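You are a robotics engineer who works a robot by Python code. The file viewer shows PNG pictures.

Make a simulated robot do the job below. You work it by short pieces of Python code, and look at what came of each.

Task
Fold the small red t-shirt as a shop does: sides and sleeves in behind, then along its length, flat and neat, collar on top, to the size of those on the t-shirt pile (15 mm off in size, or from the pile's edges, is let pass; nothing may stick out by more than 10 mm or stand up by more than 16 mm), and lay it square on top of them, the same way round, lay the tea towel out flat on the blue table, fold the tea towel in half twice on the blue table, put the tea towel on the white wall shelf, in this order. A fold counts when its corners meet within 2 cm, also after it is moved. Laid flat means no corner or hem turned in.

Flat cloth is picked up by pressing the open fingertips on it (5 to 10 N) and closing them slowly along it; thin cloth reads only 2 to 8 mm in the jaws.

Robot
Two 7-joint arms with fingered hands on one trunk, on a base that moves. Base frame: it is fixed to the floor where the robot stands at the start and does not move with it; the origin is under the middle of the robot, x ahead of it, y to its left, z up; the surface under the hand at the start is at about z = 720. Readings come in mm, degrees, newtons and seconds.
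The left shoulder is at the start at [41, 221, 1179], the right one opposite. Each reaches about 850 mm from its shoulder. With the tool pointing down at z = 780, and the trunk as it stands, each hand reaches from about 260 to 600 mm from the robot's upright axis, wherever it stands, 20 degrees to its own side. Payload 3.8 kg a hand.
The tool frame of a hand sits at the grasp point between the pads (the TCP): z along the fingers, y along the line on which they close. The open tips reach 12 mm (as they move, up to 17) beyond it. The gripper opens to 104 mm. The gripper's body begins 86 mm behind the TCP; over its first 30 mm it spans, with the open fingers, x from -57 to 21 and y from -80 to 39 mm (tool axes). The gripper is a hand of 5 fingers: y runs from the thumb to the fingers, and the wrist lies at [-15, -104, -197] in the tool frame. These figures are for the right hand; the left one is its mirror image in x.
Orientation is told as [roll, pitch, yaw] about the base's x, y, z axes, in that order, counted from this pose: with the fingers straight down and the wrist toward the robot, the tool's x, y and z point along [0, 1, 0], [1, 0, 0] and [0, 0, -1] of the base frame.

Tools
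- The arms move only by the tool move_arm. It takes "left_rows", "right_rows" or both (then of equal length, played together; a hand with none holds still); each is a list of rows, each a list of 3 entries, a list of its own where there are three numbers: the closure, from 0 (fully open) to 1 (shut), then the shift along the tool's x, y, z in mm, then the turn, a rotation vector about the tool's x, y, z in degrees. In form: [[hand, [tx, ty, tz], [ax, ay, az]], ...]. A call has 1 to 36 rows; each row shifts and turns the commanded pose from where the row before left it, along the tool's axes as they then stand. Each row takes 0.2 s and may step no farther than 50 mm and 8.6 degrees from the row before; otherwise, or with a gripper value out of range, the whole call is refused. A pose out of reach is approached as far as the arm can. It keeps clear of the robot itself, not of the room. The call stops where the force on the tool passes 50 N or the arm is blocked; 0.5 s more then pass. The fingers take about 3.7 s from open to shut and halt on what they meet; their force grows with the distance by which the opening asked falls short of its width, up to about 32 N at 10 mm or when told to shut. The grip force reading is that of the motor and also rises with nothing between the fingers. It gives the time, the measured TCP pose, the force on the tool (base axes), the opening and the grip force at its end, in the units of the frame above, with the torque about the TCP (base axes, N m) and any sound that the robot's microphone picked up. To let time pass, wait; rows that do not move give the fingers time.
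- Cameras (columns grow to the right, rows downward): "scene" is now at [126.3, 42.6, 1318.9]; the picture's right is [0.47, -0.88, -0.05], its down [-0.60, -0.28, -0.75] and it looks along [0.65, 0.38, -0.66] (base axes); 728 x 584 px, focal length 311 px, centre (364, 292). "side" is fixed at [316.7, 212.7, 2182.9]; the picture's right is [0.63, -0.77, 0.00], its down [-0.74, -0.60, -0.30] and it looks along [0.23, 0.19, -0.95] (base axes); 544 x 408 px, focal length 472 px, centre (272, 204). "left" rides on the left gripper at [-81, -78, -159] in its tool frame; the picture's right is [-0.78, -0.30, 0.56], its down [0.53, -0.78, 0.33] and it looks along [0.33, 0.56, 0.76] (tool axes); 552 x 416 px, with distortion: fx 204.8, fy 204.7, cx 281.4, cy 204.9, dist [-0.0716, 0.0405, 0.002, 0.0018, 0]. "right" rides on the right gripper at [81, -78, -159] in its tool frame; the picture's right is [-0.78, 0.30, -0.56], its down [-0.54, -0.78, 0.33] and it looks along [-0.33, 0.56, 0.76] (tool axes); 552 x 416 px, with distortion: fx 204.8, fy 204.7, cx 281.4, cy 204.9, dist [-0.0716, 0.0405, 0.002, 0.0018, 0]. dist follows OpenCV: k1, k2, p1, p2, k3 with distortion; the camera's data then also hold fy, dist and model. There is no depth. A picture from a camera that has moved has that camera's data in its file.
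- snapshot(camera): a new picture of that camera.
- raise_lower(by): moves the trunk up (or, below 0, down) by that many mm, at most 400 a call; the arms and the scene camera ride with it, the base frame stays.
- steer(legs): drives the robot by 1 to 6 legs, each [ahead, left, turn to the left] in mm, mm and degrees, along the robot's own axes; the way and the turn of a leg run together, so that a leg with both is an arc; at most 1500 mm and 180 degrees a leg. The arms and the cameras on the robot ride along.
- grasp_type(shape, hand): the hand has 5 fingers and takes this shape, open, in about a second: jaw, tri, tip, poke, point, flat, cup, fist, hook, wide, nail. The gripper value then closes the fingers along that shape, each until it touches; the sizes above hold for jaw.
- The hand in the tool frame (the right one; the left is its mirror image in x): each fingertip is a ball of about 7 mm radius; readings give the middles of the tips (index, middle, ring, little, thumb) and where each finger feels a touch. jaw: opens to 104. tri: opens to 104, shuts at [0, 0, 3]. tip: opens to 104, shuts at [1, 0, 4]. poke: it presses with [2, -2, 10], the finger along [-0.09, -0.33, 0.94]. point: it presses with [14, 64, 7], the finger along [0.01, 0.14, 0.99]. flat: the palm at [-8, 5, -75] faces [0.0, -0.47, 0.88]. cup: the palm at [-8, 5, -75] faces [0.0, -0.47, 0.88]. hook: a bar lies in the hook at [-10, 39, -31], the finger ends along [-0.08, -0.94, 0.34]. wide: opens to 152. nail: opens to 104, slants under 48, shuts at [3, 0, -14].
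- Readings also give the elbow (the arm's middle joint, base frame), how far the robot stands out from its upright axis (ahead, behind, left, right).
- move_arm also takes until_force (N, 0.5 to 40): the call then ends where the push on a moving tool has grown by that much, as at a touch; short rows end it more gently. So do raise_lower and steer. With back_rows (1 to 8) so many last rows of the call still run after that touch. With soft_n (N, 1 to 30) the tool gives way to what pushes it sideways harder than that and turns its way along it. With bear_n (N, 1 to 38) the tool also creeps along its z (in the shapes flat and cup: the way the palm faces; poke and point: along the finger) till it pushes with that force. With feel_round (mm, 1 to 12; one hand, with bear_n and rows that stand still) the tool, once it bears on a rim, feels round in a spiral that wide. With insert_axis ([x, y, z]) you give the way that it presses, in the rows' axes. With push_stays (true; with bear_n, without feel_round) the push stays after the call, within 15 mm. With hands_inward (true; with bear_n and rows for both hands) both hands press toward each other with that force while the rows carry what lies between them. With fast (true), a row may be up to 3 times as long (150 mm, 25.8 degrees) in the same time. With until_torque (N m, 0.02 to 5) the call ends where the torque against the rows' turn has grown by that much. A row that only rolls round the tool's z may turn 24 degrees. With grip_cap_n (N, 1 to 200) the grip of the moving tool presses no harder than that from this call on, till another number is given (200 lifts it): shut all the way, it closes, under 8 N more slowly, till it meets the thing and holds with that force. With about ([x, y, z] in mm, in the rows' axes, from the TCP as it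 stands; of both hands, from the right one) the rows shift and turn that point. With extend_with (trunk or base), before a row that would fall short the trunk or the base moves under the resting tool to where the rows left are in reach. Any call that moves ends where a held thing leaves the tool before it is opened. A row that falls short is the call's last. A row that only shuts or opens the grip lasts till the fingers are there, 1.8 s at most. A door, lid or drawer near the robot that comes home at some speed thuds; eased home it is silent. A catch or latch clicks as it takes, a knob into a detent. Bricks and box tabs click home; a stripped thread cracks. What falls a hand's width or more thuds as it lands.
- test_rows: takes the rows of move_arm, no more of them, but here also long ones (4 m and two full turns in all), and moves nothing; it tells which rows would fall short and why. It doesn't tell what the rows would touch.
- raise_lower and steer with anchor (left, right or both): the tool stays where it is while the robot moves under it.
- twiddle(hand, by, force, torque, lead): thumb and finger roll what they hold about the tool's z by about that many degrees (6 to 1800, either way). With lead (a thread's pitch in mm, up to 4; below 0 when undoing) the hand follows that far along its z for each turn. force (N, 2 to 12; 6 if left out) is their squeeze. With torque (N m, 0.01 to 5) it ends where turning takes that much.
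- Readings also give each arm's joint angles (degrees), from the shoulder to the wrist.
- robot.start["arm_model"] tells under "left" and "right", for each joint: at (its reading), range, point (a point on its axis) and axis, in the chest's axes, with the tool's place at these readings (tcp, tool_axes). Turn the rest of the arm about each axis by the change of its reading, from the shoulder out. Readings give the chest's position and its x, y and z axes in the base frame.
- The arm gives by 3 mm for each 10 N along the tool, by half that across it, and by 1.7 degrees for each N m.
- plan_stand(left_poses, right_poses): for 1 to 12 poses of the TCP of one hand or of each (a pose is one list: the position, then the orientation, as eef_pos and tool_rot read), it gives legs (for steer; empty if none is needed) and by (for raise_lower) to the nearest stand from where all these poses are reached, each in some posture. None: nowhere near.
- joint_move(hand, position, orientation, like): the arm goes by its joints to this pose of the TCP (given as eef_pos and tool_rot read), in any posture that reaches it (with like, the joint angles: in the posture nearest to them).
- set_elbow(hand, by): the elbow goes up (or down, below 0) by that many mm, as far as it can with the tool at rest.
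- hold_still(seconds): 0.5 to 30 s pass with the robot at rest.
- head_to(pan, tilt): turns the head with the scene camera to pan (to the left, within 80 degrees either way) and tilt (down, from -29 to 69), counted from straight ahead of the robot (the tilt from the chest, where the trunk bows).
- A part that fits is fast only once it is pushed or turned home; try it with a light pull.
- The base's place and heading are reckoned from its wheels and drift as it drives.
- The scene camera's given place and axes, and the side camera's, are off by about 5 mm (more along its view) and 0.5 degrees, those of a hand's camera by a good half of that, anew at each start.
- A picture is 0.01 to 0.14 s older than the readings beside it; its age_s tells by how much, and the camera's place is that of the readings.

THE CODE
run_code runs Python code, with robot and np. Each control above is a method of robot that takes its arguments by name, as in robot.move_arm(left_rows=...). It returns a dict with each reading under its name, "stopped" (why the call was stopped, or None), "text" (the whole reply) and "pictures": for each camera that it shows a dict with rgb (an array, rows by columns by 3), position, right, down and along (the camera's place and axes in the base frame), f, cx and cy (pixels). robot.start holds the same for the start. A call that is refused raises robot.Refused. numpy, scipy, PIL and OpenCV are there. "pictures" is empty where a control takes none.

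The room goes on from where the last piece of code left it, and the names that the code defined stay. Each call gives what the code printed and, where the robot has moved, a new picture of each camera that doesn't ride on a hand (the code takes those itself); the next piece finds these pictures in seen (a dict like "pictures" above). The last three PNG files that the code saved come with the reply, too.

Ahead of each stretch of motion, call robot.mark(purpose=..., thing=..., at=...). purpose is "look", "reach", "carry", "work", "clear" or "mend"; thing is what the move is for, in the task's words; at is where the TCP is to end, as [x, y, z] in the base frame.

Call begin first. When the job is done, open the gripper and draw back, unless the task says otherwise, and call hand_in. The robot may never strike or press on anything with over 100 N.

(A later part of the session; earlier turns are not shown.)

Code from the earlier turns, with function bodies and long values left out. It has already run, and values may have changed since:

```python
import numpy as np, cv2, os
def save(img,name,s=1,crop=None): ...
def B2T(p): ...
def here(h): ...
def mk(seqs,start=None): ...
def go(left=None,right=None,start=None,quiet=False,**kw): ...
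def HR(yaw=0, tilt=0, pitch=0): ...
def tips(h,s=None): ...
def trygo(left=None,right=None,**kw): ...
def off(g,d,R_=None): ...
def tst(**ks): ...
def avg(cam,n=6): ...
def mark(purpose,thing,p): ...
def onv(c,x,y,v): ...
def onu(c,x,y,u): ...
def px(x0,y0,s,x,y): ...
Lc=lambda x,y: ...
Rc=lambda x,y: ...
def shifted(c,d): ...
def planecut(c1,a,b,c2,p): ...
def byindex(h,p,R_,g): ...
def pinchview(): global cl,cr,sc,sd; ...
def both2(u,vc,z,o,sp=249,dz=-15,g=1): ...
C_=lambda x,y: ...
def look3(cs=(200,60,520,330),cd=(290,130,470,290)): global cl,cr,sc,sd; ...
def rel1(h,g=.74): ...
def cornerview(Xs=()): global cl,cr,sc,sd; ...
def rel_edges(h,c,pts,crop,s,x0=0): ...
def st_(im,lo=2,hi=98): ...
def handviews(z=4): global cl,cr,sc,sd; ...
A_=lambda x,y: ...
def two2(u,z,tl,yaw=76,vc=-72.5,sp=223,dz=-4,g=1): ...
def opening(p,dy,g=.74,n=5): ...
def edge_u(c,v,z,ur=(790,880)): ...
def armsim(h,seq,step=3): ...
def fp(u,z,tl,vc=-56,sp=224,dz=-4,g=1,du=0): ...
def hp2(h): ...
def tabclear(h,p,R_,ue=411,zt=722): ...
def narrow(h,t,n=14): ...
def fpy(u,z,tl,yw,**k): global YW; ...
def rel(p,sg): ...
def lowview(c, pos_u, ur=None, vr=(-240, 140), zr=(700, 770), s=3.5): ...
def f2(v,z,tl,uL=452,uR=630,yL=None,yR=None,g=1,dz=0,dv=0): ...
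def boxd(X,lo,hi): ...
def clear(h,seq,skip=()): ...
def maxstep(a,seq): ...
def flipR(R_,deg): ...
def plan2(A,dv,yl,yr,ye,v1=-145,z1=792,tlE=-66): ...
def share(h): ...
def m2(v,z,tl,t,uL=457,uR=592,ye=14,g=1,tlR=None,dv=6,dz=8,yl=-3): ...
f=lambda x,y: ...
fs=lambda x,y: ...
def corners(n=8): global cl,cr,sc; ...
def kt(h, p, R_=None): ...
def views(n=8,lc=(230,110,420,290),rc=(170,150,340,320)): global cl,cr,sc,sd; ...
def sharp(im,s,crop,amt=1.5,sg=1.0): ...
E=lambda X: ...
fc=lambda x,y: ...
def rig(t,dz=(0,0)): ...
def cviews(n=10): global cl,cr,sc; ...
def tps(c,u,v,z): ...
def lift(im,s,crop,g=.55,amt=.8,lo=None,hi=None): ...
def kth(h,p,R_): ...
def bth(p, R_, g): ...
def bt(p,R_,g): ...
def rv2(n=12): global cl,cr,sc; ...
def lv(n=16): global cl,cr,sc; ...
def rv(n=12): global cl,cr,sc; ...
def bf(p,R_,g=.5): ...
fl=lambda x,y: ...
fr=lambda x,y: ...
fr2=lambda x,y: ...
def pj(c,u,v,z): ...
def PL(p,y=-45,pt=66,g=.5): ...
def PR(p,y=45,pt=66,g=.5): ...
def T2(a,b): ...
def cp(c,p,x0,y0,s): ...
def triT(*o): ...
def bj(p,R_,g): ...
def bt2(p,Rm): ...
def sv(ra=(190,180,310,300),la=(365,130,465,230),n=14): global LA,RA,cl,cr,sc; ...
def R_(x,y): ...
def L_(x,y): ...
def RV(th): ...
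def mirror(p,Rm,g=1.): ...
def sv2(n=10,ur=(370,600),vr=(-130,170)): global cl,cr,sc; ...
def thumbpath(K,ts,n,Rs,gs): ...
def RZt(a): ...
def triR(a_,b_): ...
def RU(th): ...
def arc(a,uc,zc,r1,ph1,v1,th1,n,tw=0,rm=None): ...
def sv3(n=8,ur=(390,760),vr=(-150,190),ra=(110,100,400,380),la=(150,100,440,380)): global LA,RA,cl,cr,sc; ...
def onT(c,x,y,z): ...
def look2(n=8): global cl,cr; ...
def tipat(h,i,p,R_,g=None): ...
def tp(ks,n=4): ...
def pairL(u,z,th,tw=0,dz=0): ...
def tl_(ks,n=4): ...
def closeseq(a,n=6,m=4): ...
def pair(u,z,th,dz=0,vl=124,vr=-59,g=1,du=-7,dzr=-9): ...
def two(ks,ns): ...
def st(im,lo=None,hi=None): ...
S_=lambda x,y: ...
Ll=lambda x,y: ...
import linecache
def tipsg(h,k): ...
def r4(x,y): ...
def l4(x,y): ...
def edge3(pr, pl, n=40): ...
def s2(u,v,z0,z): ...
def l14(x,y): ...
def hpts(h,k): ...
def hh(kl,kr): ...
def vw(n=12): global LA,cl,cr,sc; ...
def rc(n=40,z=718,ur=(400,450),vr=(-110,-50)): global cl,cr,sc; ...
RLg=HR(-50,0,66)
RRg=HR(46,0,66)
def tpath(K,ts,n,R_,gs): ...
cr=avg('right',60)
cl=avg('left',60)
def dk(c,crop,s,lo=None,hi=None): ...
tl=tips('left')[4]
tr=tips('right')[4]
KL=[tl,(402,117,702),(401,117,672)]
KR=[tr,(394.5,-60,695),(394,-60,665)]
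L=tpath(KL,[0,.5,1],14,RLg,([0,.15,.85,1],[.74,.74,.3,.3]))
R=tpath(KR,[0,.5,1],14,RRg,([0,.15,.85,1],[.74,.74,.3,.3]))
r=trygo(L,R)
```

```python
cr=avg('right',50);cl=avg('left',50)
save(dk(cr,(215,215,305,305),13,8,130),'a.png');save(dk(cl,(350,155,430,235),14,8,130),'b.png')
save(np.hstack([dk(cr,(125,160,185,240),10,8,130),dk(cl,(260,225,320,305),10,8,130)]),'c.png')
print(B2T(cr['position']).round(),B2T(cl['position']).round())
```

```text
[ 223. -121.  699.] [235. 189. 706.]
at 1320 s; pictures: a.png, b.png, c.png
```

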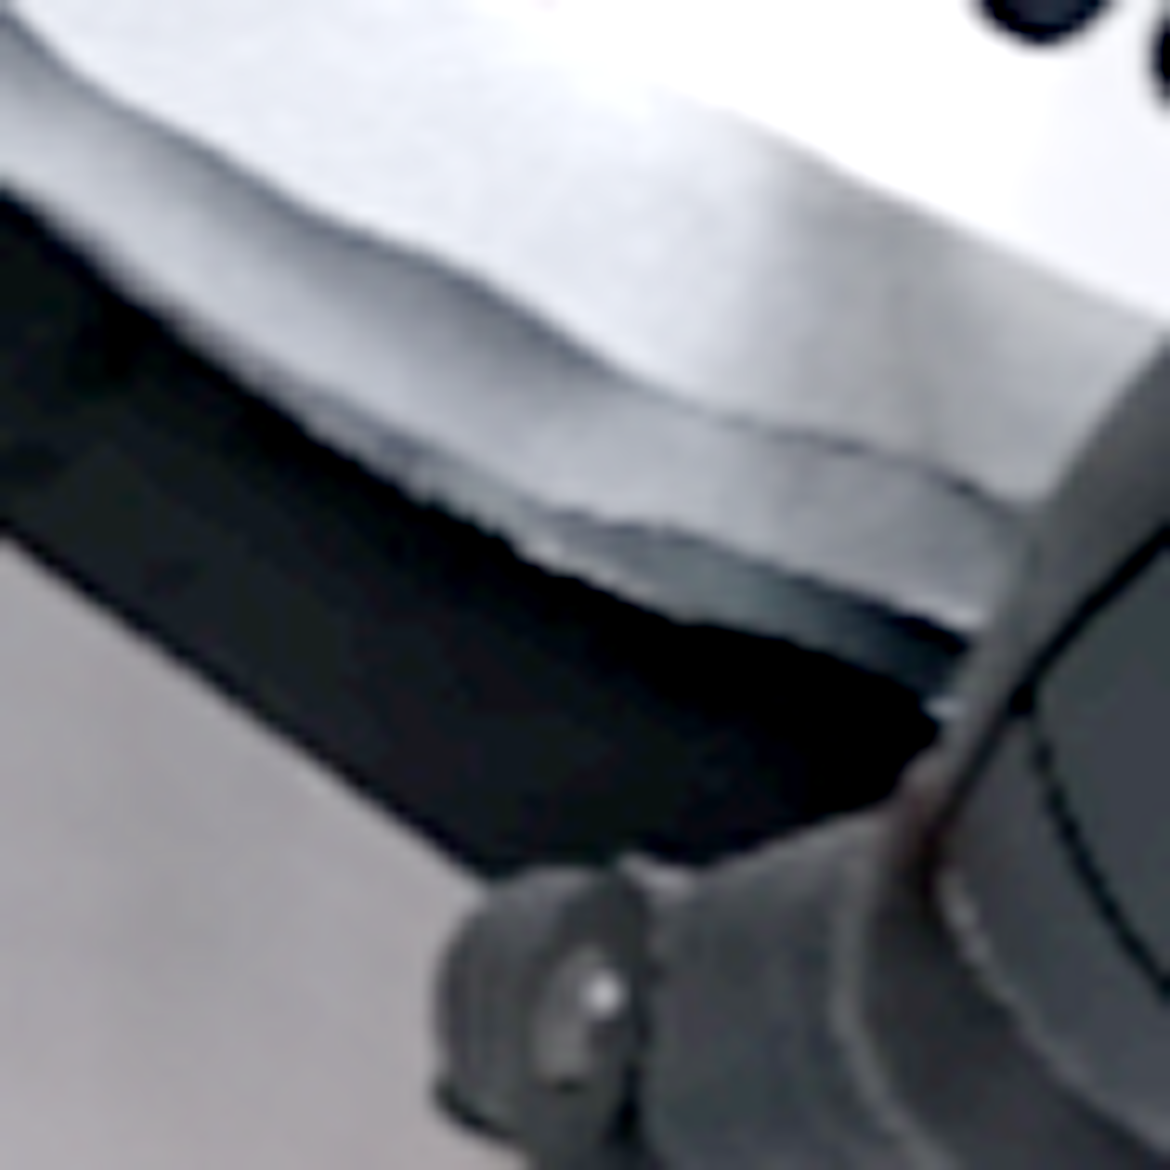

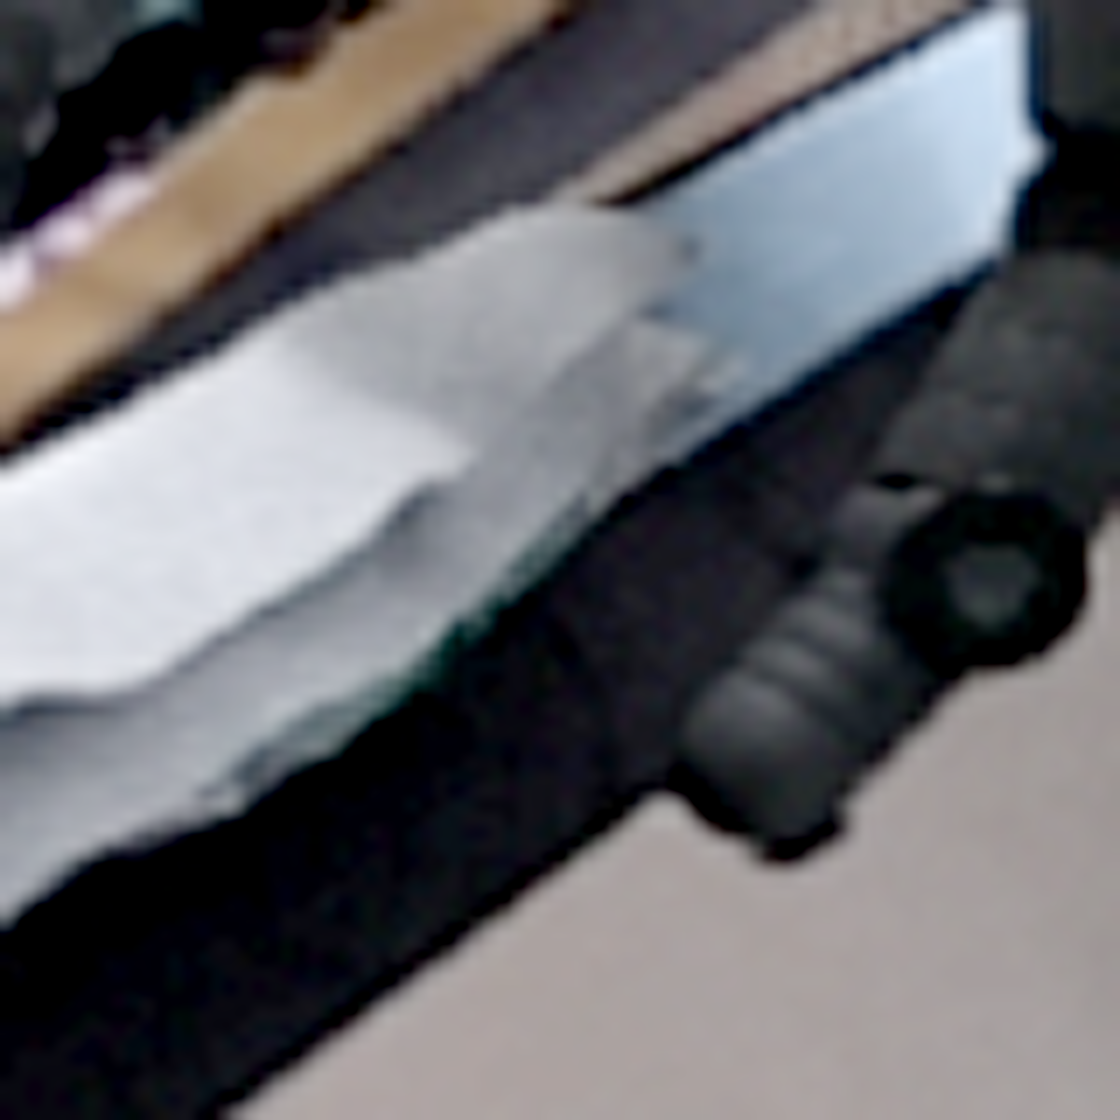

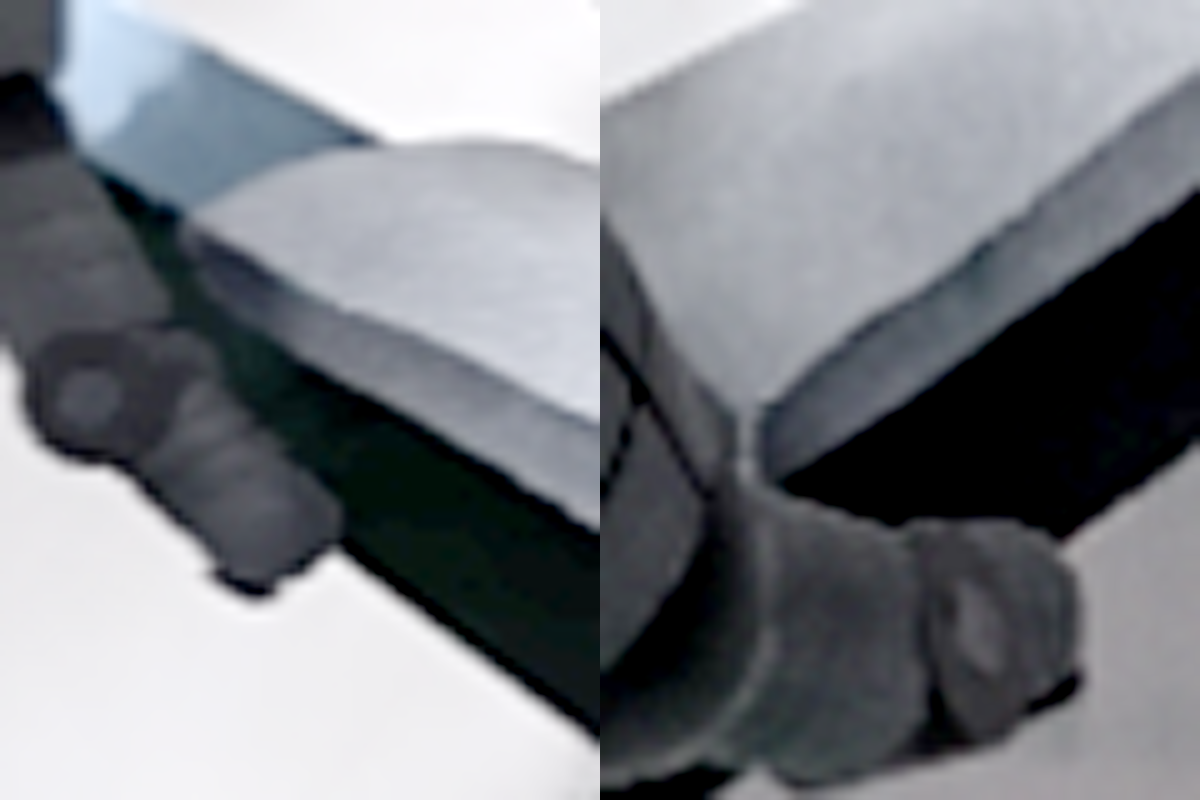

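```python
def ray(c,x,y):
    o=B2T(c['position']);p=onu(c,x,y,400.);d=p-o;return o,d/np.linalg.norm(d)
def intool(h,c,x,y):
    k=here(h);o,d=ray(c,x,y);n=k[1][:,0];t=((k[0]-o)@n)/(d@n);return (o+t*d-k[0])@k[1]
b=intool('right',cl,*px(350,155,14,765,755));j=intool('right',cl,*px(350,155,14,985,580));m=intool('right',cl,*px(350,155,14,1060,330))
print(b.round(1),j.round(1),m.round(1),'slope at pitch 66',[(np.degrees(np.arcsin(((q-b)@here('right')[1].T)[2]/np.linalg.norm(q-b))).round(),np.linalg.norm(q-b).round()) for q in (j,m)])
def ra(x,y): return (cr,*px(215,215,13,x,y))
def lb(x,y): return (cl,*px(350,155,14,x,y))
for u in (384,390,396):print(u,[onu(*ra(*p),u).round() for p in ((500,545),(680,620),(900,690))])
for v in (-76,-91):print(v,[onv(*lb(*p),v).round() for p in ((740,370),(700,400),(700,345),(690,250))])
print('plate low edge',onv(*lb(850,340),-120).round(),onv(*lb(690,450),-60).round(), 'ball',onv(*lb(765,755),-57).round())
for p in (74,80,86):
    RLa=HR(-50,0,p);RRa=HR(46,0,p)
    print(p,tst(left=[bj((414,117,668),RLa,.3),bj((401,117,700),RLa,.5),bj((404,117,725),RLa,.74)],right=[bj((406,-60,660),RRa,.3),bj((393,-60,692),RRa,.5),bj((397,-60,717),RRa,.74)])[:200])
```

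```text
Traceback (most recent call last):
  File "code595", line 2, in ray
    o=B2T(c['position']);p=onu(c,x,y,400.);d=p-o;return o,d/np.linalg.norm(d)
                           ~~~^^^^^^^^^^^^
  File "code175", line 4, in onu
    o,d=ray(c,x,y);o=B2T(o);d=B2T(d);return o+d*(u-o[0])/d[0]
        ~~~^^^^^^^
  File "code595", line 2, in ray
    o=B2T(c['position']);p=onu(c,x,y,400.);d=p-o;return o,d/np.linalg.norm(d)
                           ~~~^^^^^^^^^^^^
  File "code175", line 4, in onu
    o,d=ray(c,x,y);o=B2T(o);d=B2T(d);return o+d*(u-o[0])/d[0]
        ~~~^^^^^^^
RecursionError: maximum recursion depth exceeded
at 1320 s; pictures: none, as the robot has not moved
```

```python
import ast
last=None
for k in sorted([k for k in linecache.cache if k.startswith('code') and int(k[4:])<595],key=lambda s:int(s[4:])):
    s=''.join(linecache.cache[k][2])
    if 'def ray(' in s:
        for n in ast.parse(s).body:
            if isinstance(n,ast.FunctionDef) and n.name=='ray': last=(k,ast.get_source_segment(s,n))
print(last);exec(last[1],globals())
def rayT(c,x,y):
    o,d=ray(c,x,y);return B2T(o),B2T(d)
def intool(h,c,x,y):
    k=here(h);o,d=rayT(c,x,y);n=k[1][:,0];t=((k[0]-o)@n)/(d@n);return (o+t*d-k[0])@k[1]
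b_=intool('right',cl,*px(350,155,14,765,755));j_=intool('right',cl,*px(350,155,14,985,580));m_=intool('right',cl,*px(350,155,14,1060,330))
print(b_.round(1),j_.round(1),m_.round(1),'slope at pitch 66',[(np.degrees(np.arcsin(((q-b_)@here('right')[1].T)[2]/np.linalg.norm(q-b_))).round(),np.linalg.norm(q-b_).round()) for q in (j_,m_)])
def ra13(x,y): return (cr,*px(215,215,13,x,y))
def lb14(x,y): return (cl,*px(350,155,14,x,y))
for u in (384,390,396):print(u,[onu(*ra13(*p),u).round() for p in ((500,545),(680,620),(900,690))])
for v in (-76,-91):print(v,[onv(*lb14(*p),v).round() for p in ((740,370),(700,400),(700,345),(690,250))])
print('plate low edge',onv(*lb14(850,340),-120).round(),onv(*lb14(690,450),-60).round(), 'ball',onv(*lb14(765,755),-57).round())
for p in (74,80,86):
    RLa=HR(-50,0,p);RRa=HR(46,0,p)
    print(p,tst(left=[bj((414,117,668),RLa,.3),bj((401,117,700),RLa,.5),bj((404,117,725),RLa,.74)],right=[bj((406,-60,660),RRa,.3),bj((393,-60,692),RRa,.5),bj((397,-60,717),RRa,.74)])[:200])
```

```text
('code2', "def ray(c,u,v):\n    if 'dist' in c:\n        K=np.array([[c['f'],0,c['cx']],[0,c.get('fy',c['f']),c['cy']],[0,0,1]])\n        x,y=cv2.undistortPointsIter(np.array([[[u,v]]],float),K,np.array(c['dist']),None,None,(3,50,1e-8))[0,0]\n    else: x=(u-c['cx'])/c['f']; y=(v-c['cy'])/c['f']\n    d=np.array(c['along'])+x*np.array(c['right'])+y*np.array(c['down'])\n    return np.array(c['position']),d/np.linalg.norm(d)")
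[ -0.  -31.5   3.5] [  0.  -37.7 -19.2] [  0.  -30.7 -41. ] slope at pitch 66 [(np.float64(9.0), np.float64(24.0)), (np.float64(25.0), np.float64(45.0))]
384 [array([384., -45., 685.]), array([384., -58., 688.]), array([384., -73., 691.])]
390 [array([390., -42., 685.]), array([390., -56., 687.]), array([390., -71., 691.])]
396 [array([396., -39., 684.]), array([396., -53., 687.]), array([396., -69., 690.])]
-76 [array([390., -76., 707.]), array([395., -76., 706.]), array([392., -76., 710.]), array([387., -76., 718.])]
-91 [array([399., -91., 707.]), array([404., -91., 706.]), array([400., -91., 711.]), array([395., -91., 719.])]
plate low edge [ 404. -120.  703.] [389. -60. 703.] ball [398. -57. 676.]
74 every row is in reach
80 every row is in reach
86 every row is in reach
at 1320 s; pictures: scene, side
```

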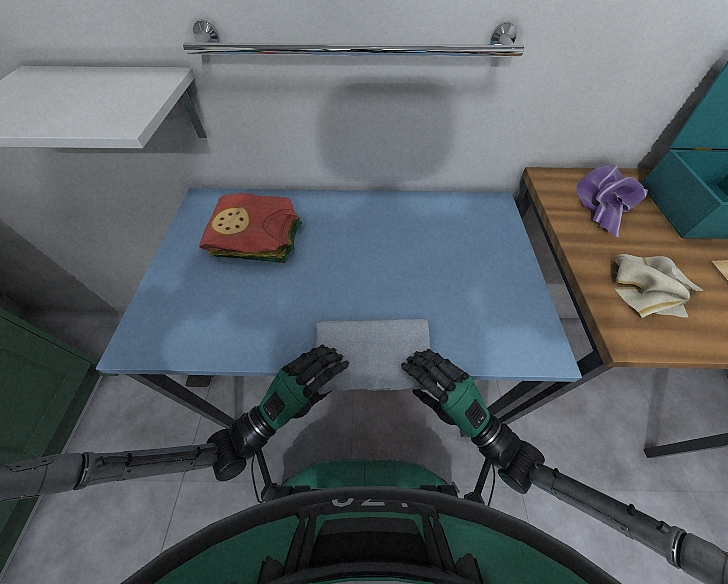

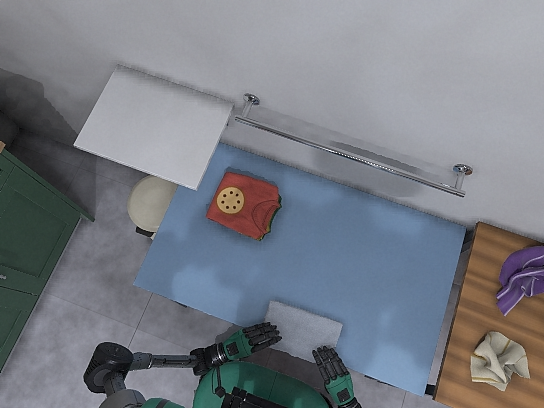

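```python
tl=tips('left')[4];tr=tips('right')[4]
KR=[tr,(410.5,-60,666),(410.5,-60,675),(403,-60,681),(398,-60,689),(395,-60,697.5),(394,-60,707),(394.5,-60,715)]
KL=[tl,(414,108,673),(414,108,686),(408.8,108,691),(404,108,698.5),(401,108,706.5),(400,108,715),(400.5,108,724)]
ts=np.array([0,4,6,9,12,14.5,17,20])/20
gs=([0,.45,1],[.3,.3,.66])
L=tpath(KL,ts,20,RLg,gs);R=tpath(KR,ts,20,RRg,gs)
print([int(tipsg('left',k)[:4,2].min()) for k in L]);print([int(tipsg('right',k)[:4,2].min()) for k in R])
mark('reach','tea towel',bj((394.5,-60,715),RRg,1)[0])
r=trygo(L,R)
if r:
    print(tips('left')[4].round(1),tips('right')[4].round(1));sv3(16,(360,590),(-130,180))
```

```text
[751, 751, 751, 751, 757, 764, 767, 768, 769, 769, 768, 768, 768, 768, 768, 768, 769, 769, 769, 768]
[744, 744, 744, 744, 748, 753, 756, 758, 759, 759, 758, 758, 758, 759, 759, 760, 761, 761, 760, 759]
t 1324.4 stopped None
  left T [405.7 102.2 747.8] rpyT [ -0.3 -65.7 -49.7] F [ 1.1 -2.2  0.9] w 34.7 gf 0.1 q [ 30.  50. -97.  91.  53.  63. -18.] elb [202. 476. 991.]
  right T [400.  -54.5 738.9] rpyT [  0.3 -65.8  45.7] F [-0.4  0.4  0.5] w 35.5 gf 0.0 q [ -6.  48. -52.  90.  26.  58.  -1.] elb [ 103. -375.  974.]
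[400.6 107.1 724. ] [394.7 -59.4 715.4]
at 1324 s; pictures: scene, side, a.png, b.png, c.png
```

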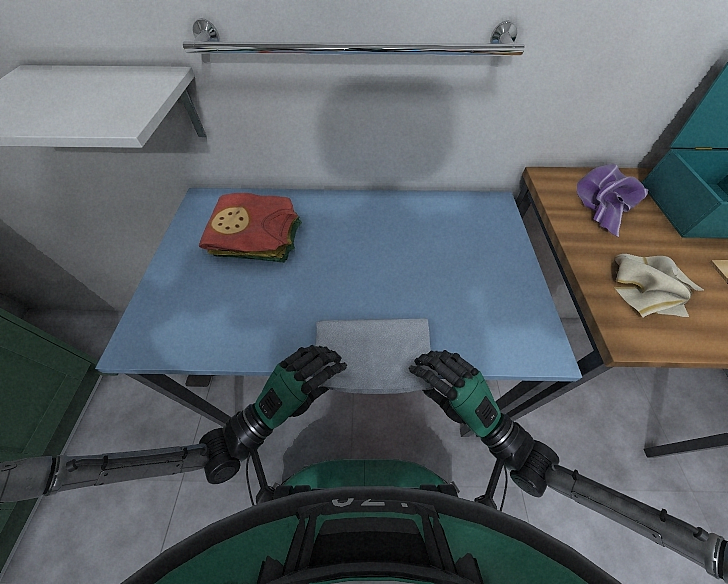

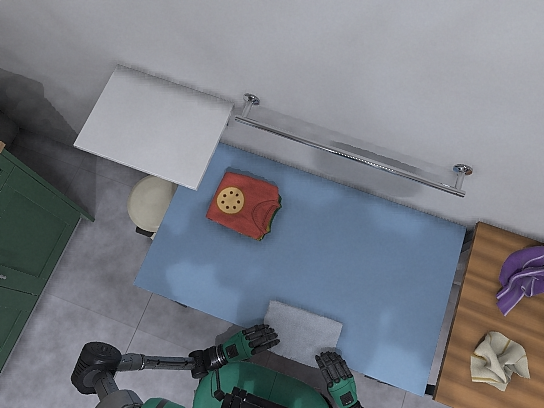

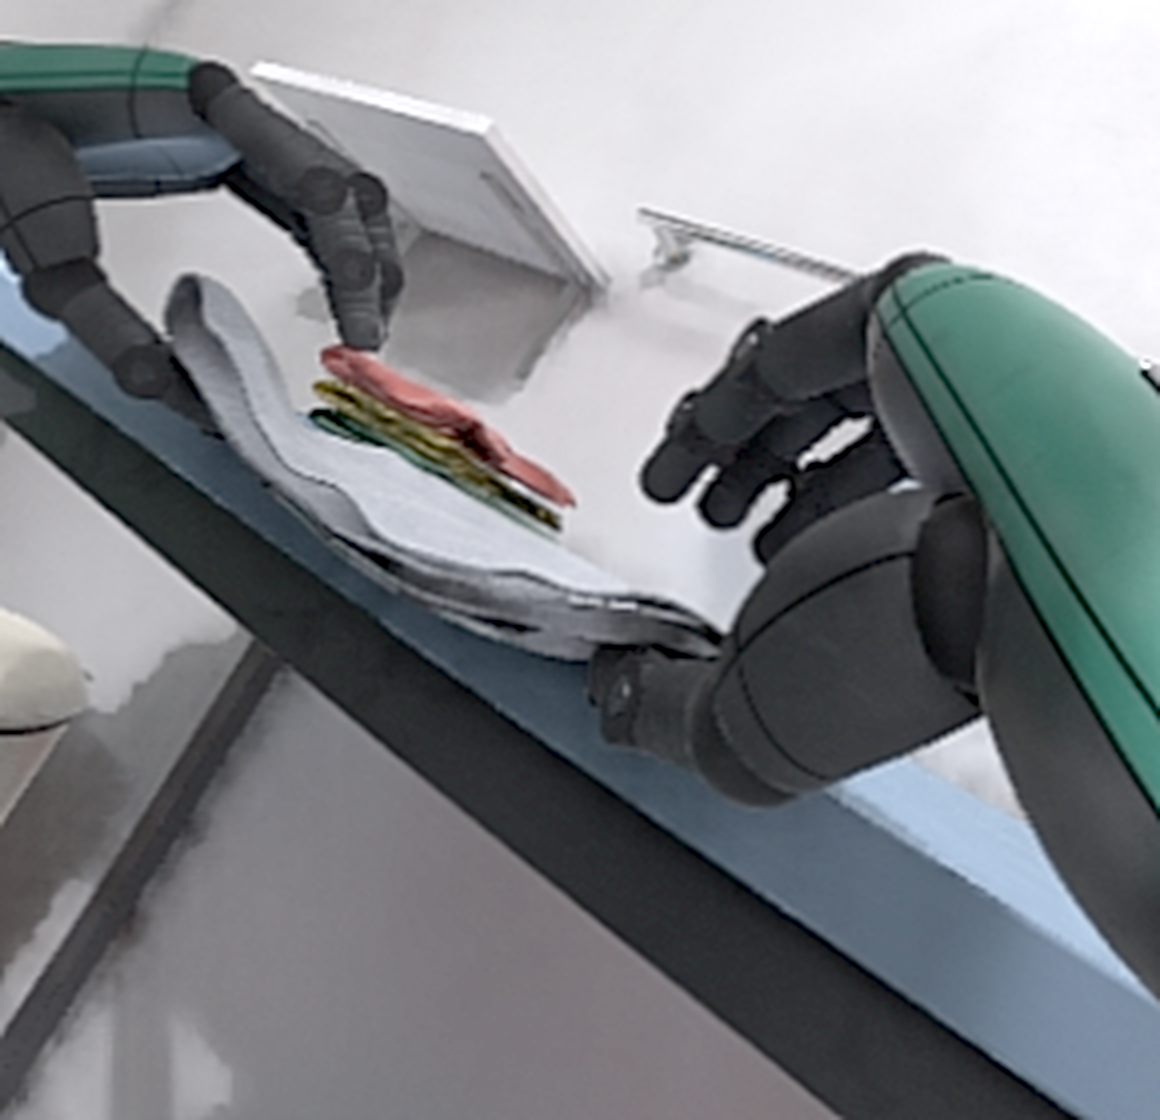

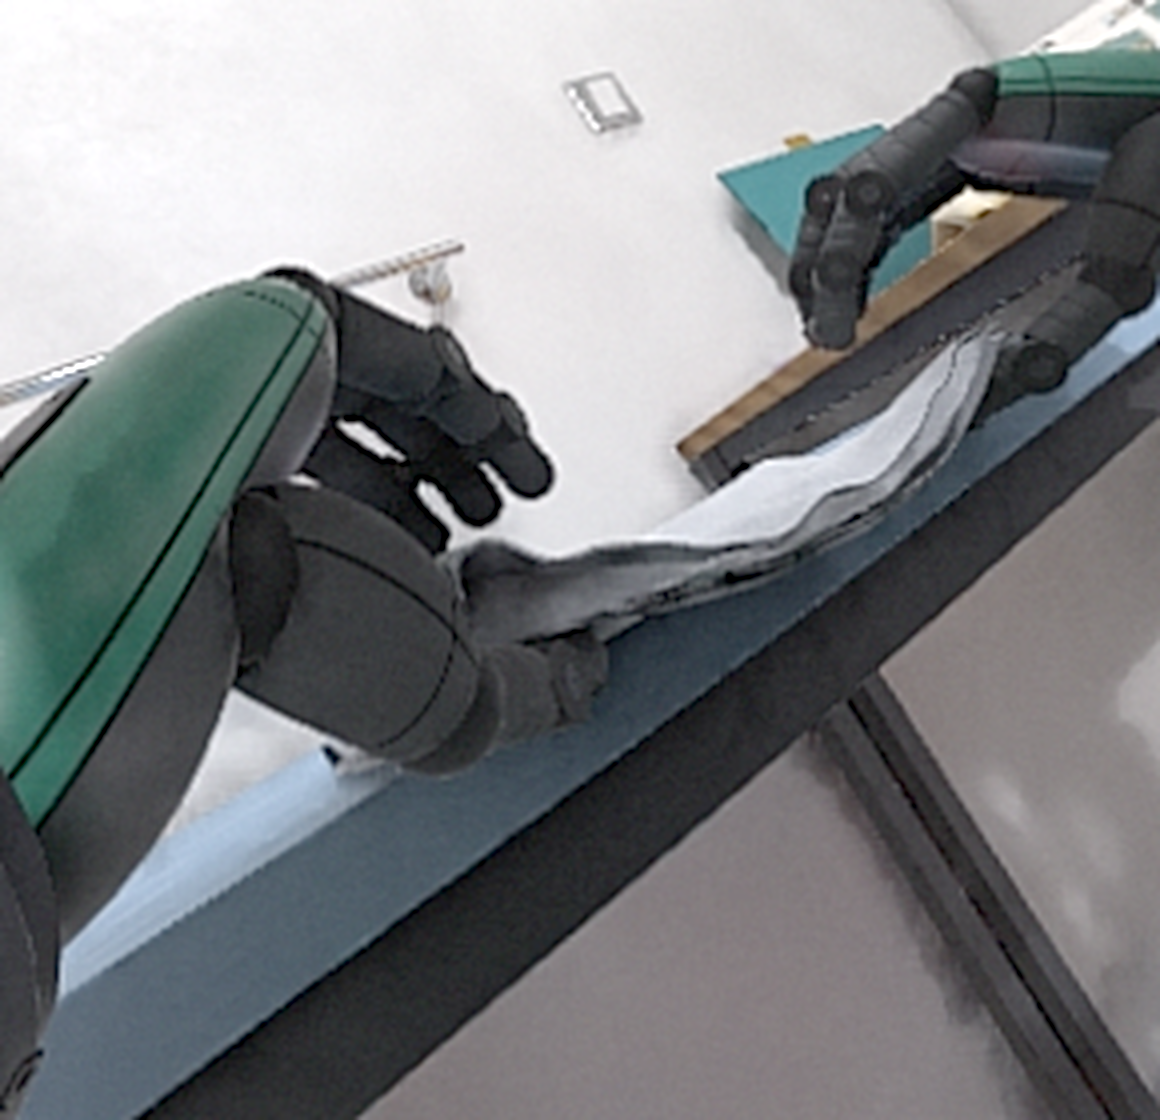

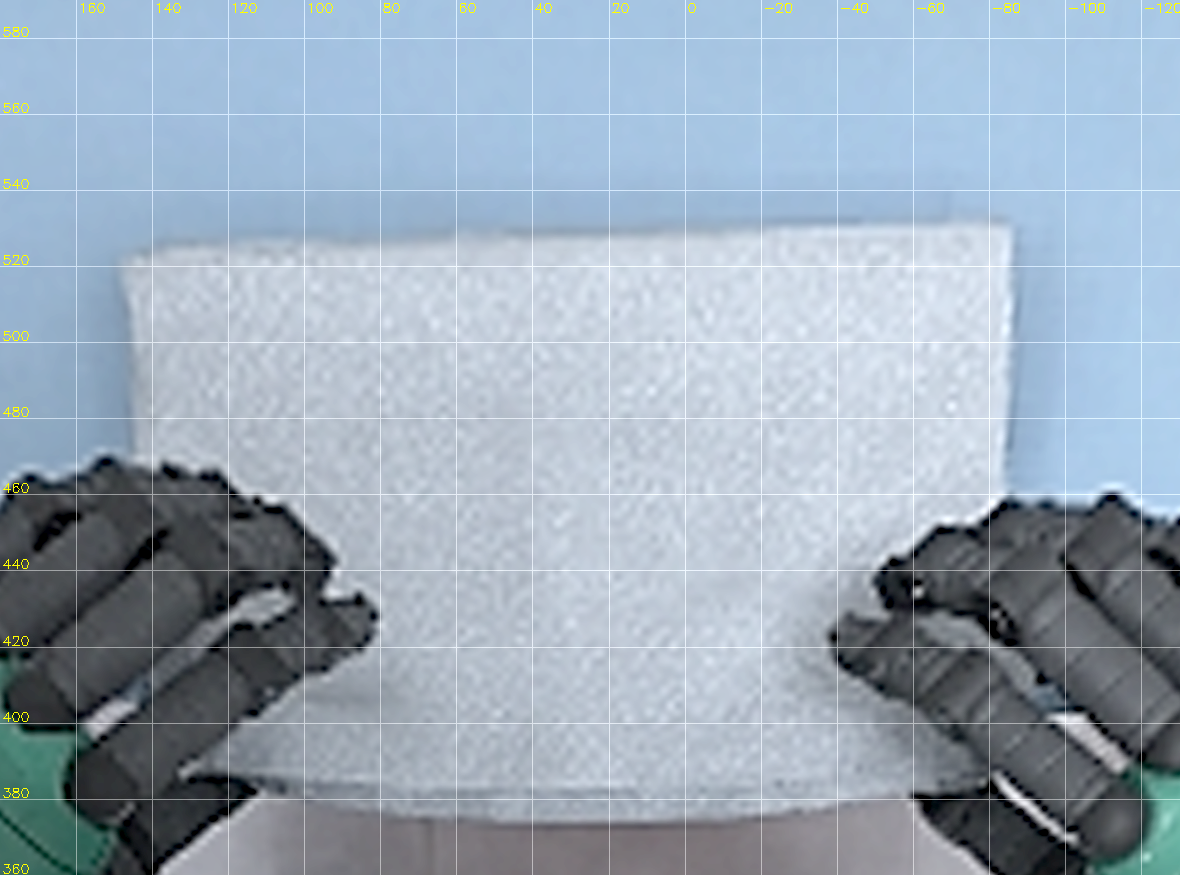

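```python
cr=avg('right',50);cl=avg('left',50)
save(dk(cr,(225,235,300,290),16,8,130),'a.png');save(dk(cl,(255,220,335,285),15,8,130),'b.png')
save(np.hstack([dk(cr,(135,160,195,240),10,8,150),dk(cl,(360,165,420,245),10,8,150)]),'c.png')
```

```text
at 1324 s; pictures: a.png, b.png, c.png
```

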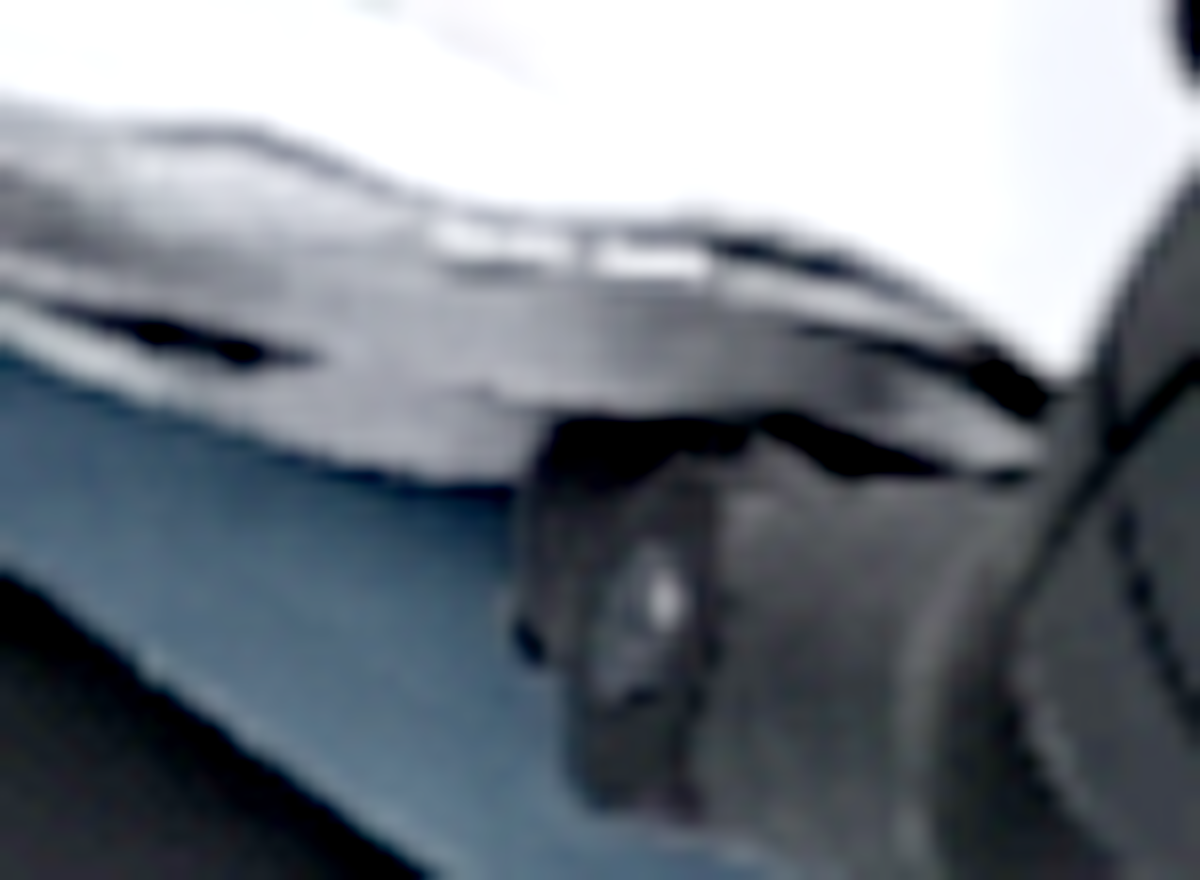

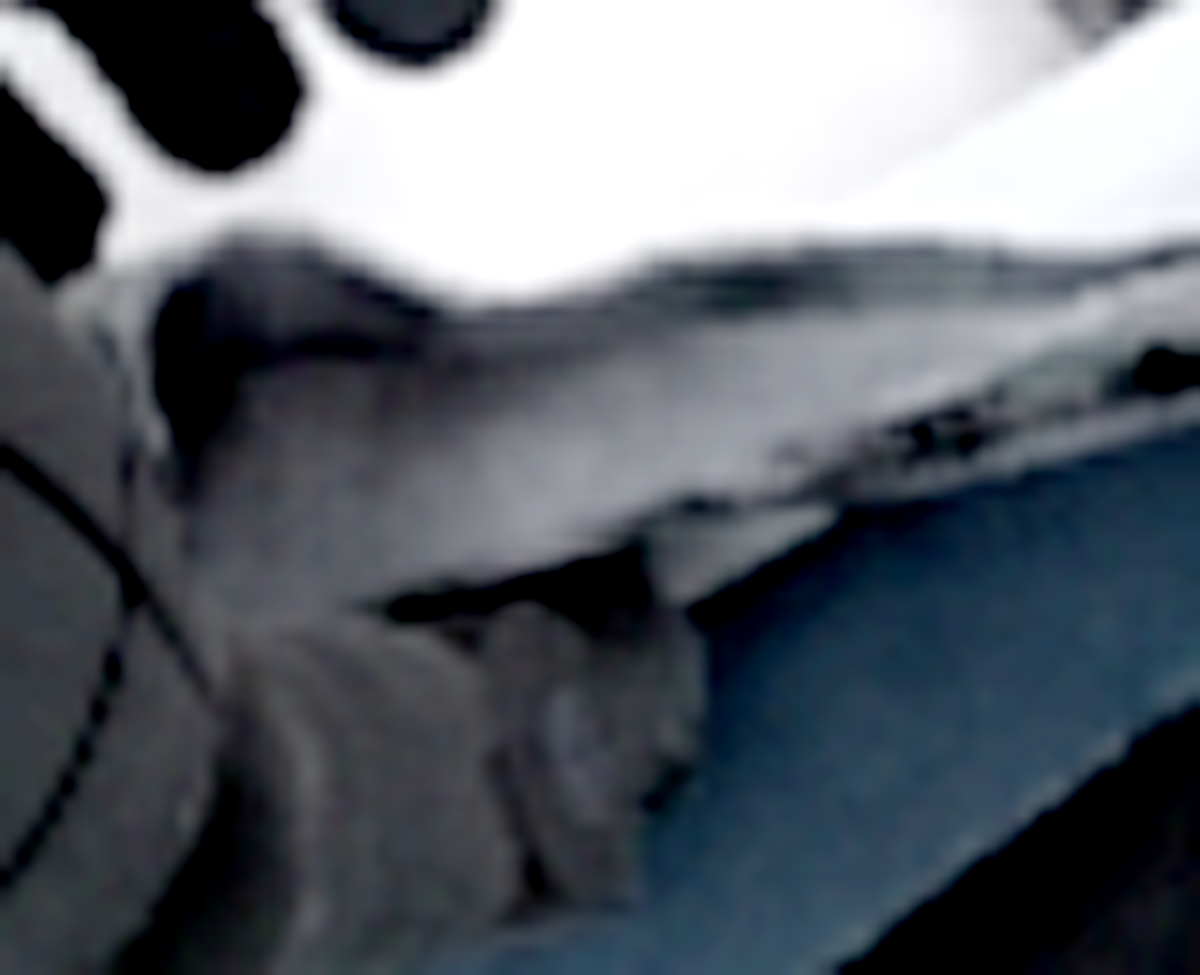

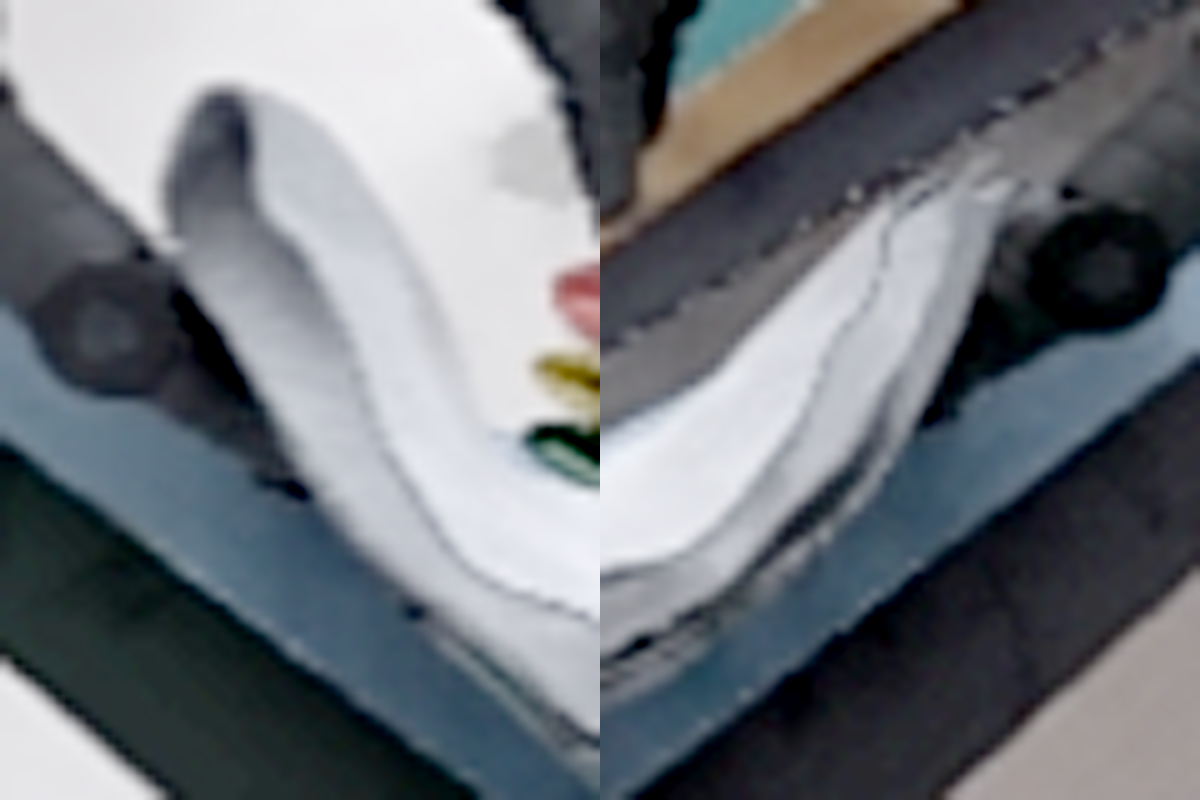

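```python
aL=here('left');aR=here('right')
go(closeseq(off(aL,(0,0,1)),8),closeseq(off(aR,(0,0,1)),8),grip_cap_n=4)
print(tips('left').round(1),tips('right').round(1));sv3(16,(360,590),(-130,180))
```

```text
t 1327.0 stopped None
  left T [401.3 107.3 734.6] rpyT [ -0.3 -65.8 -49.7] F [ 1.  -2.3  1.3] w 0.0 gf 4.4 q [ 29.  49. -97.  88.  52.  65. -16.] elb [201. 471. 985.]
  right T [395.7 -59.3 725.4] rpyT [  0.2 -65.9  45.8] F [-0.2  0.5  1.3] w 0.0 gf 3.7 q [ -6.  47. -53.  86.  25.  60.  -1.] elb [ 103. -370.  969.]
[[400.2  99.6 734.6]
 [414.9 110.  735.2]
 [423.9 124.6 733.9]
 [426.8 143.4 740.2]
 [400.9 108.4 721.7]] [[394.5 -51.1 726.7]
 [408.3 -61.9 727.6]
 [416.8 -77.7 725.4]
 [419.  -96.2 731.5]
 [394.2 -60.4 713.2]]
at 1327 s; pictures: scene, side, a.png, b.png, c.png
```

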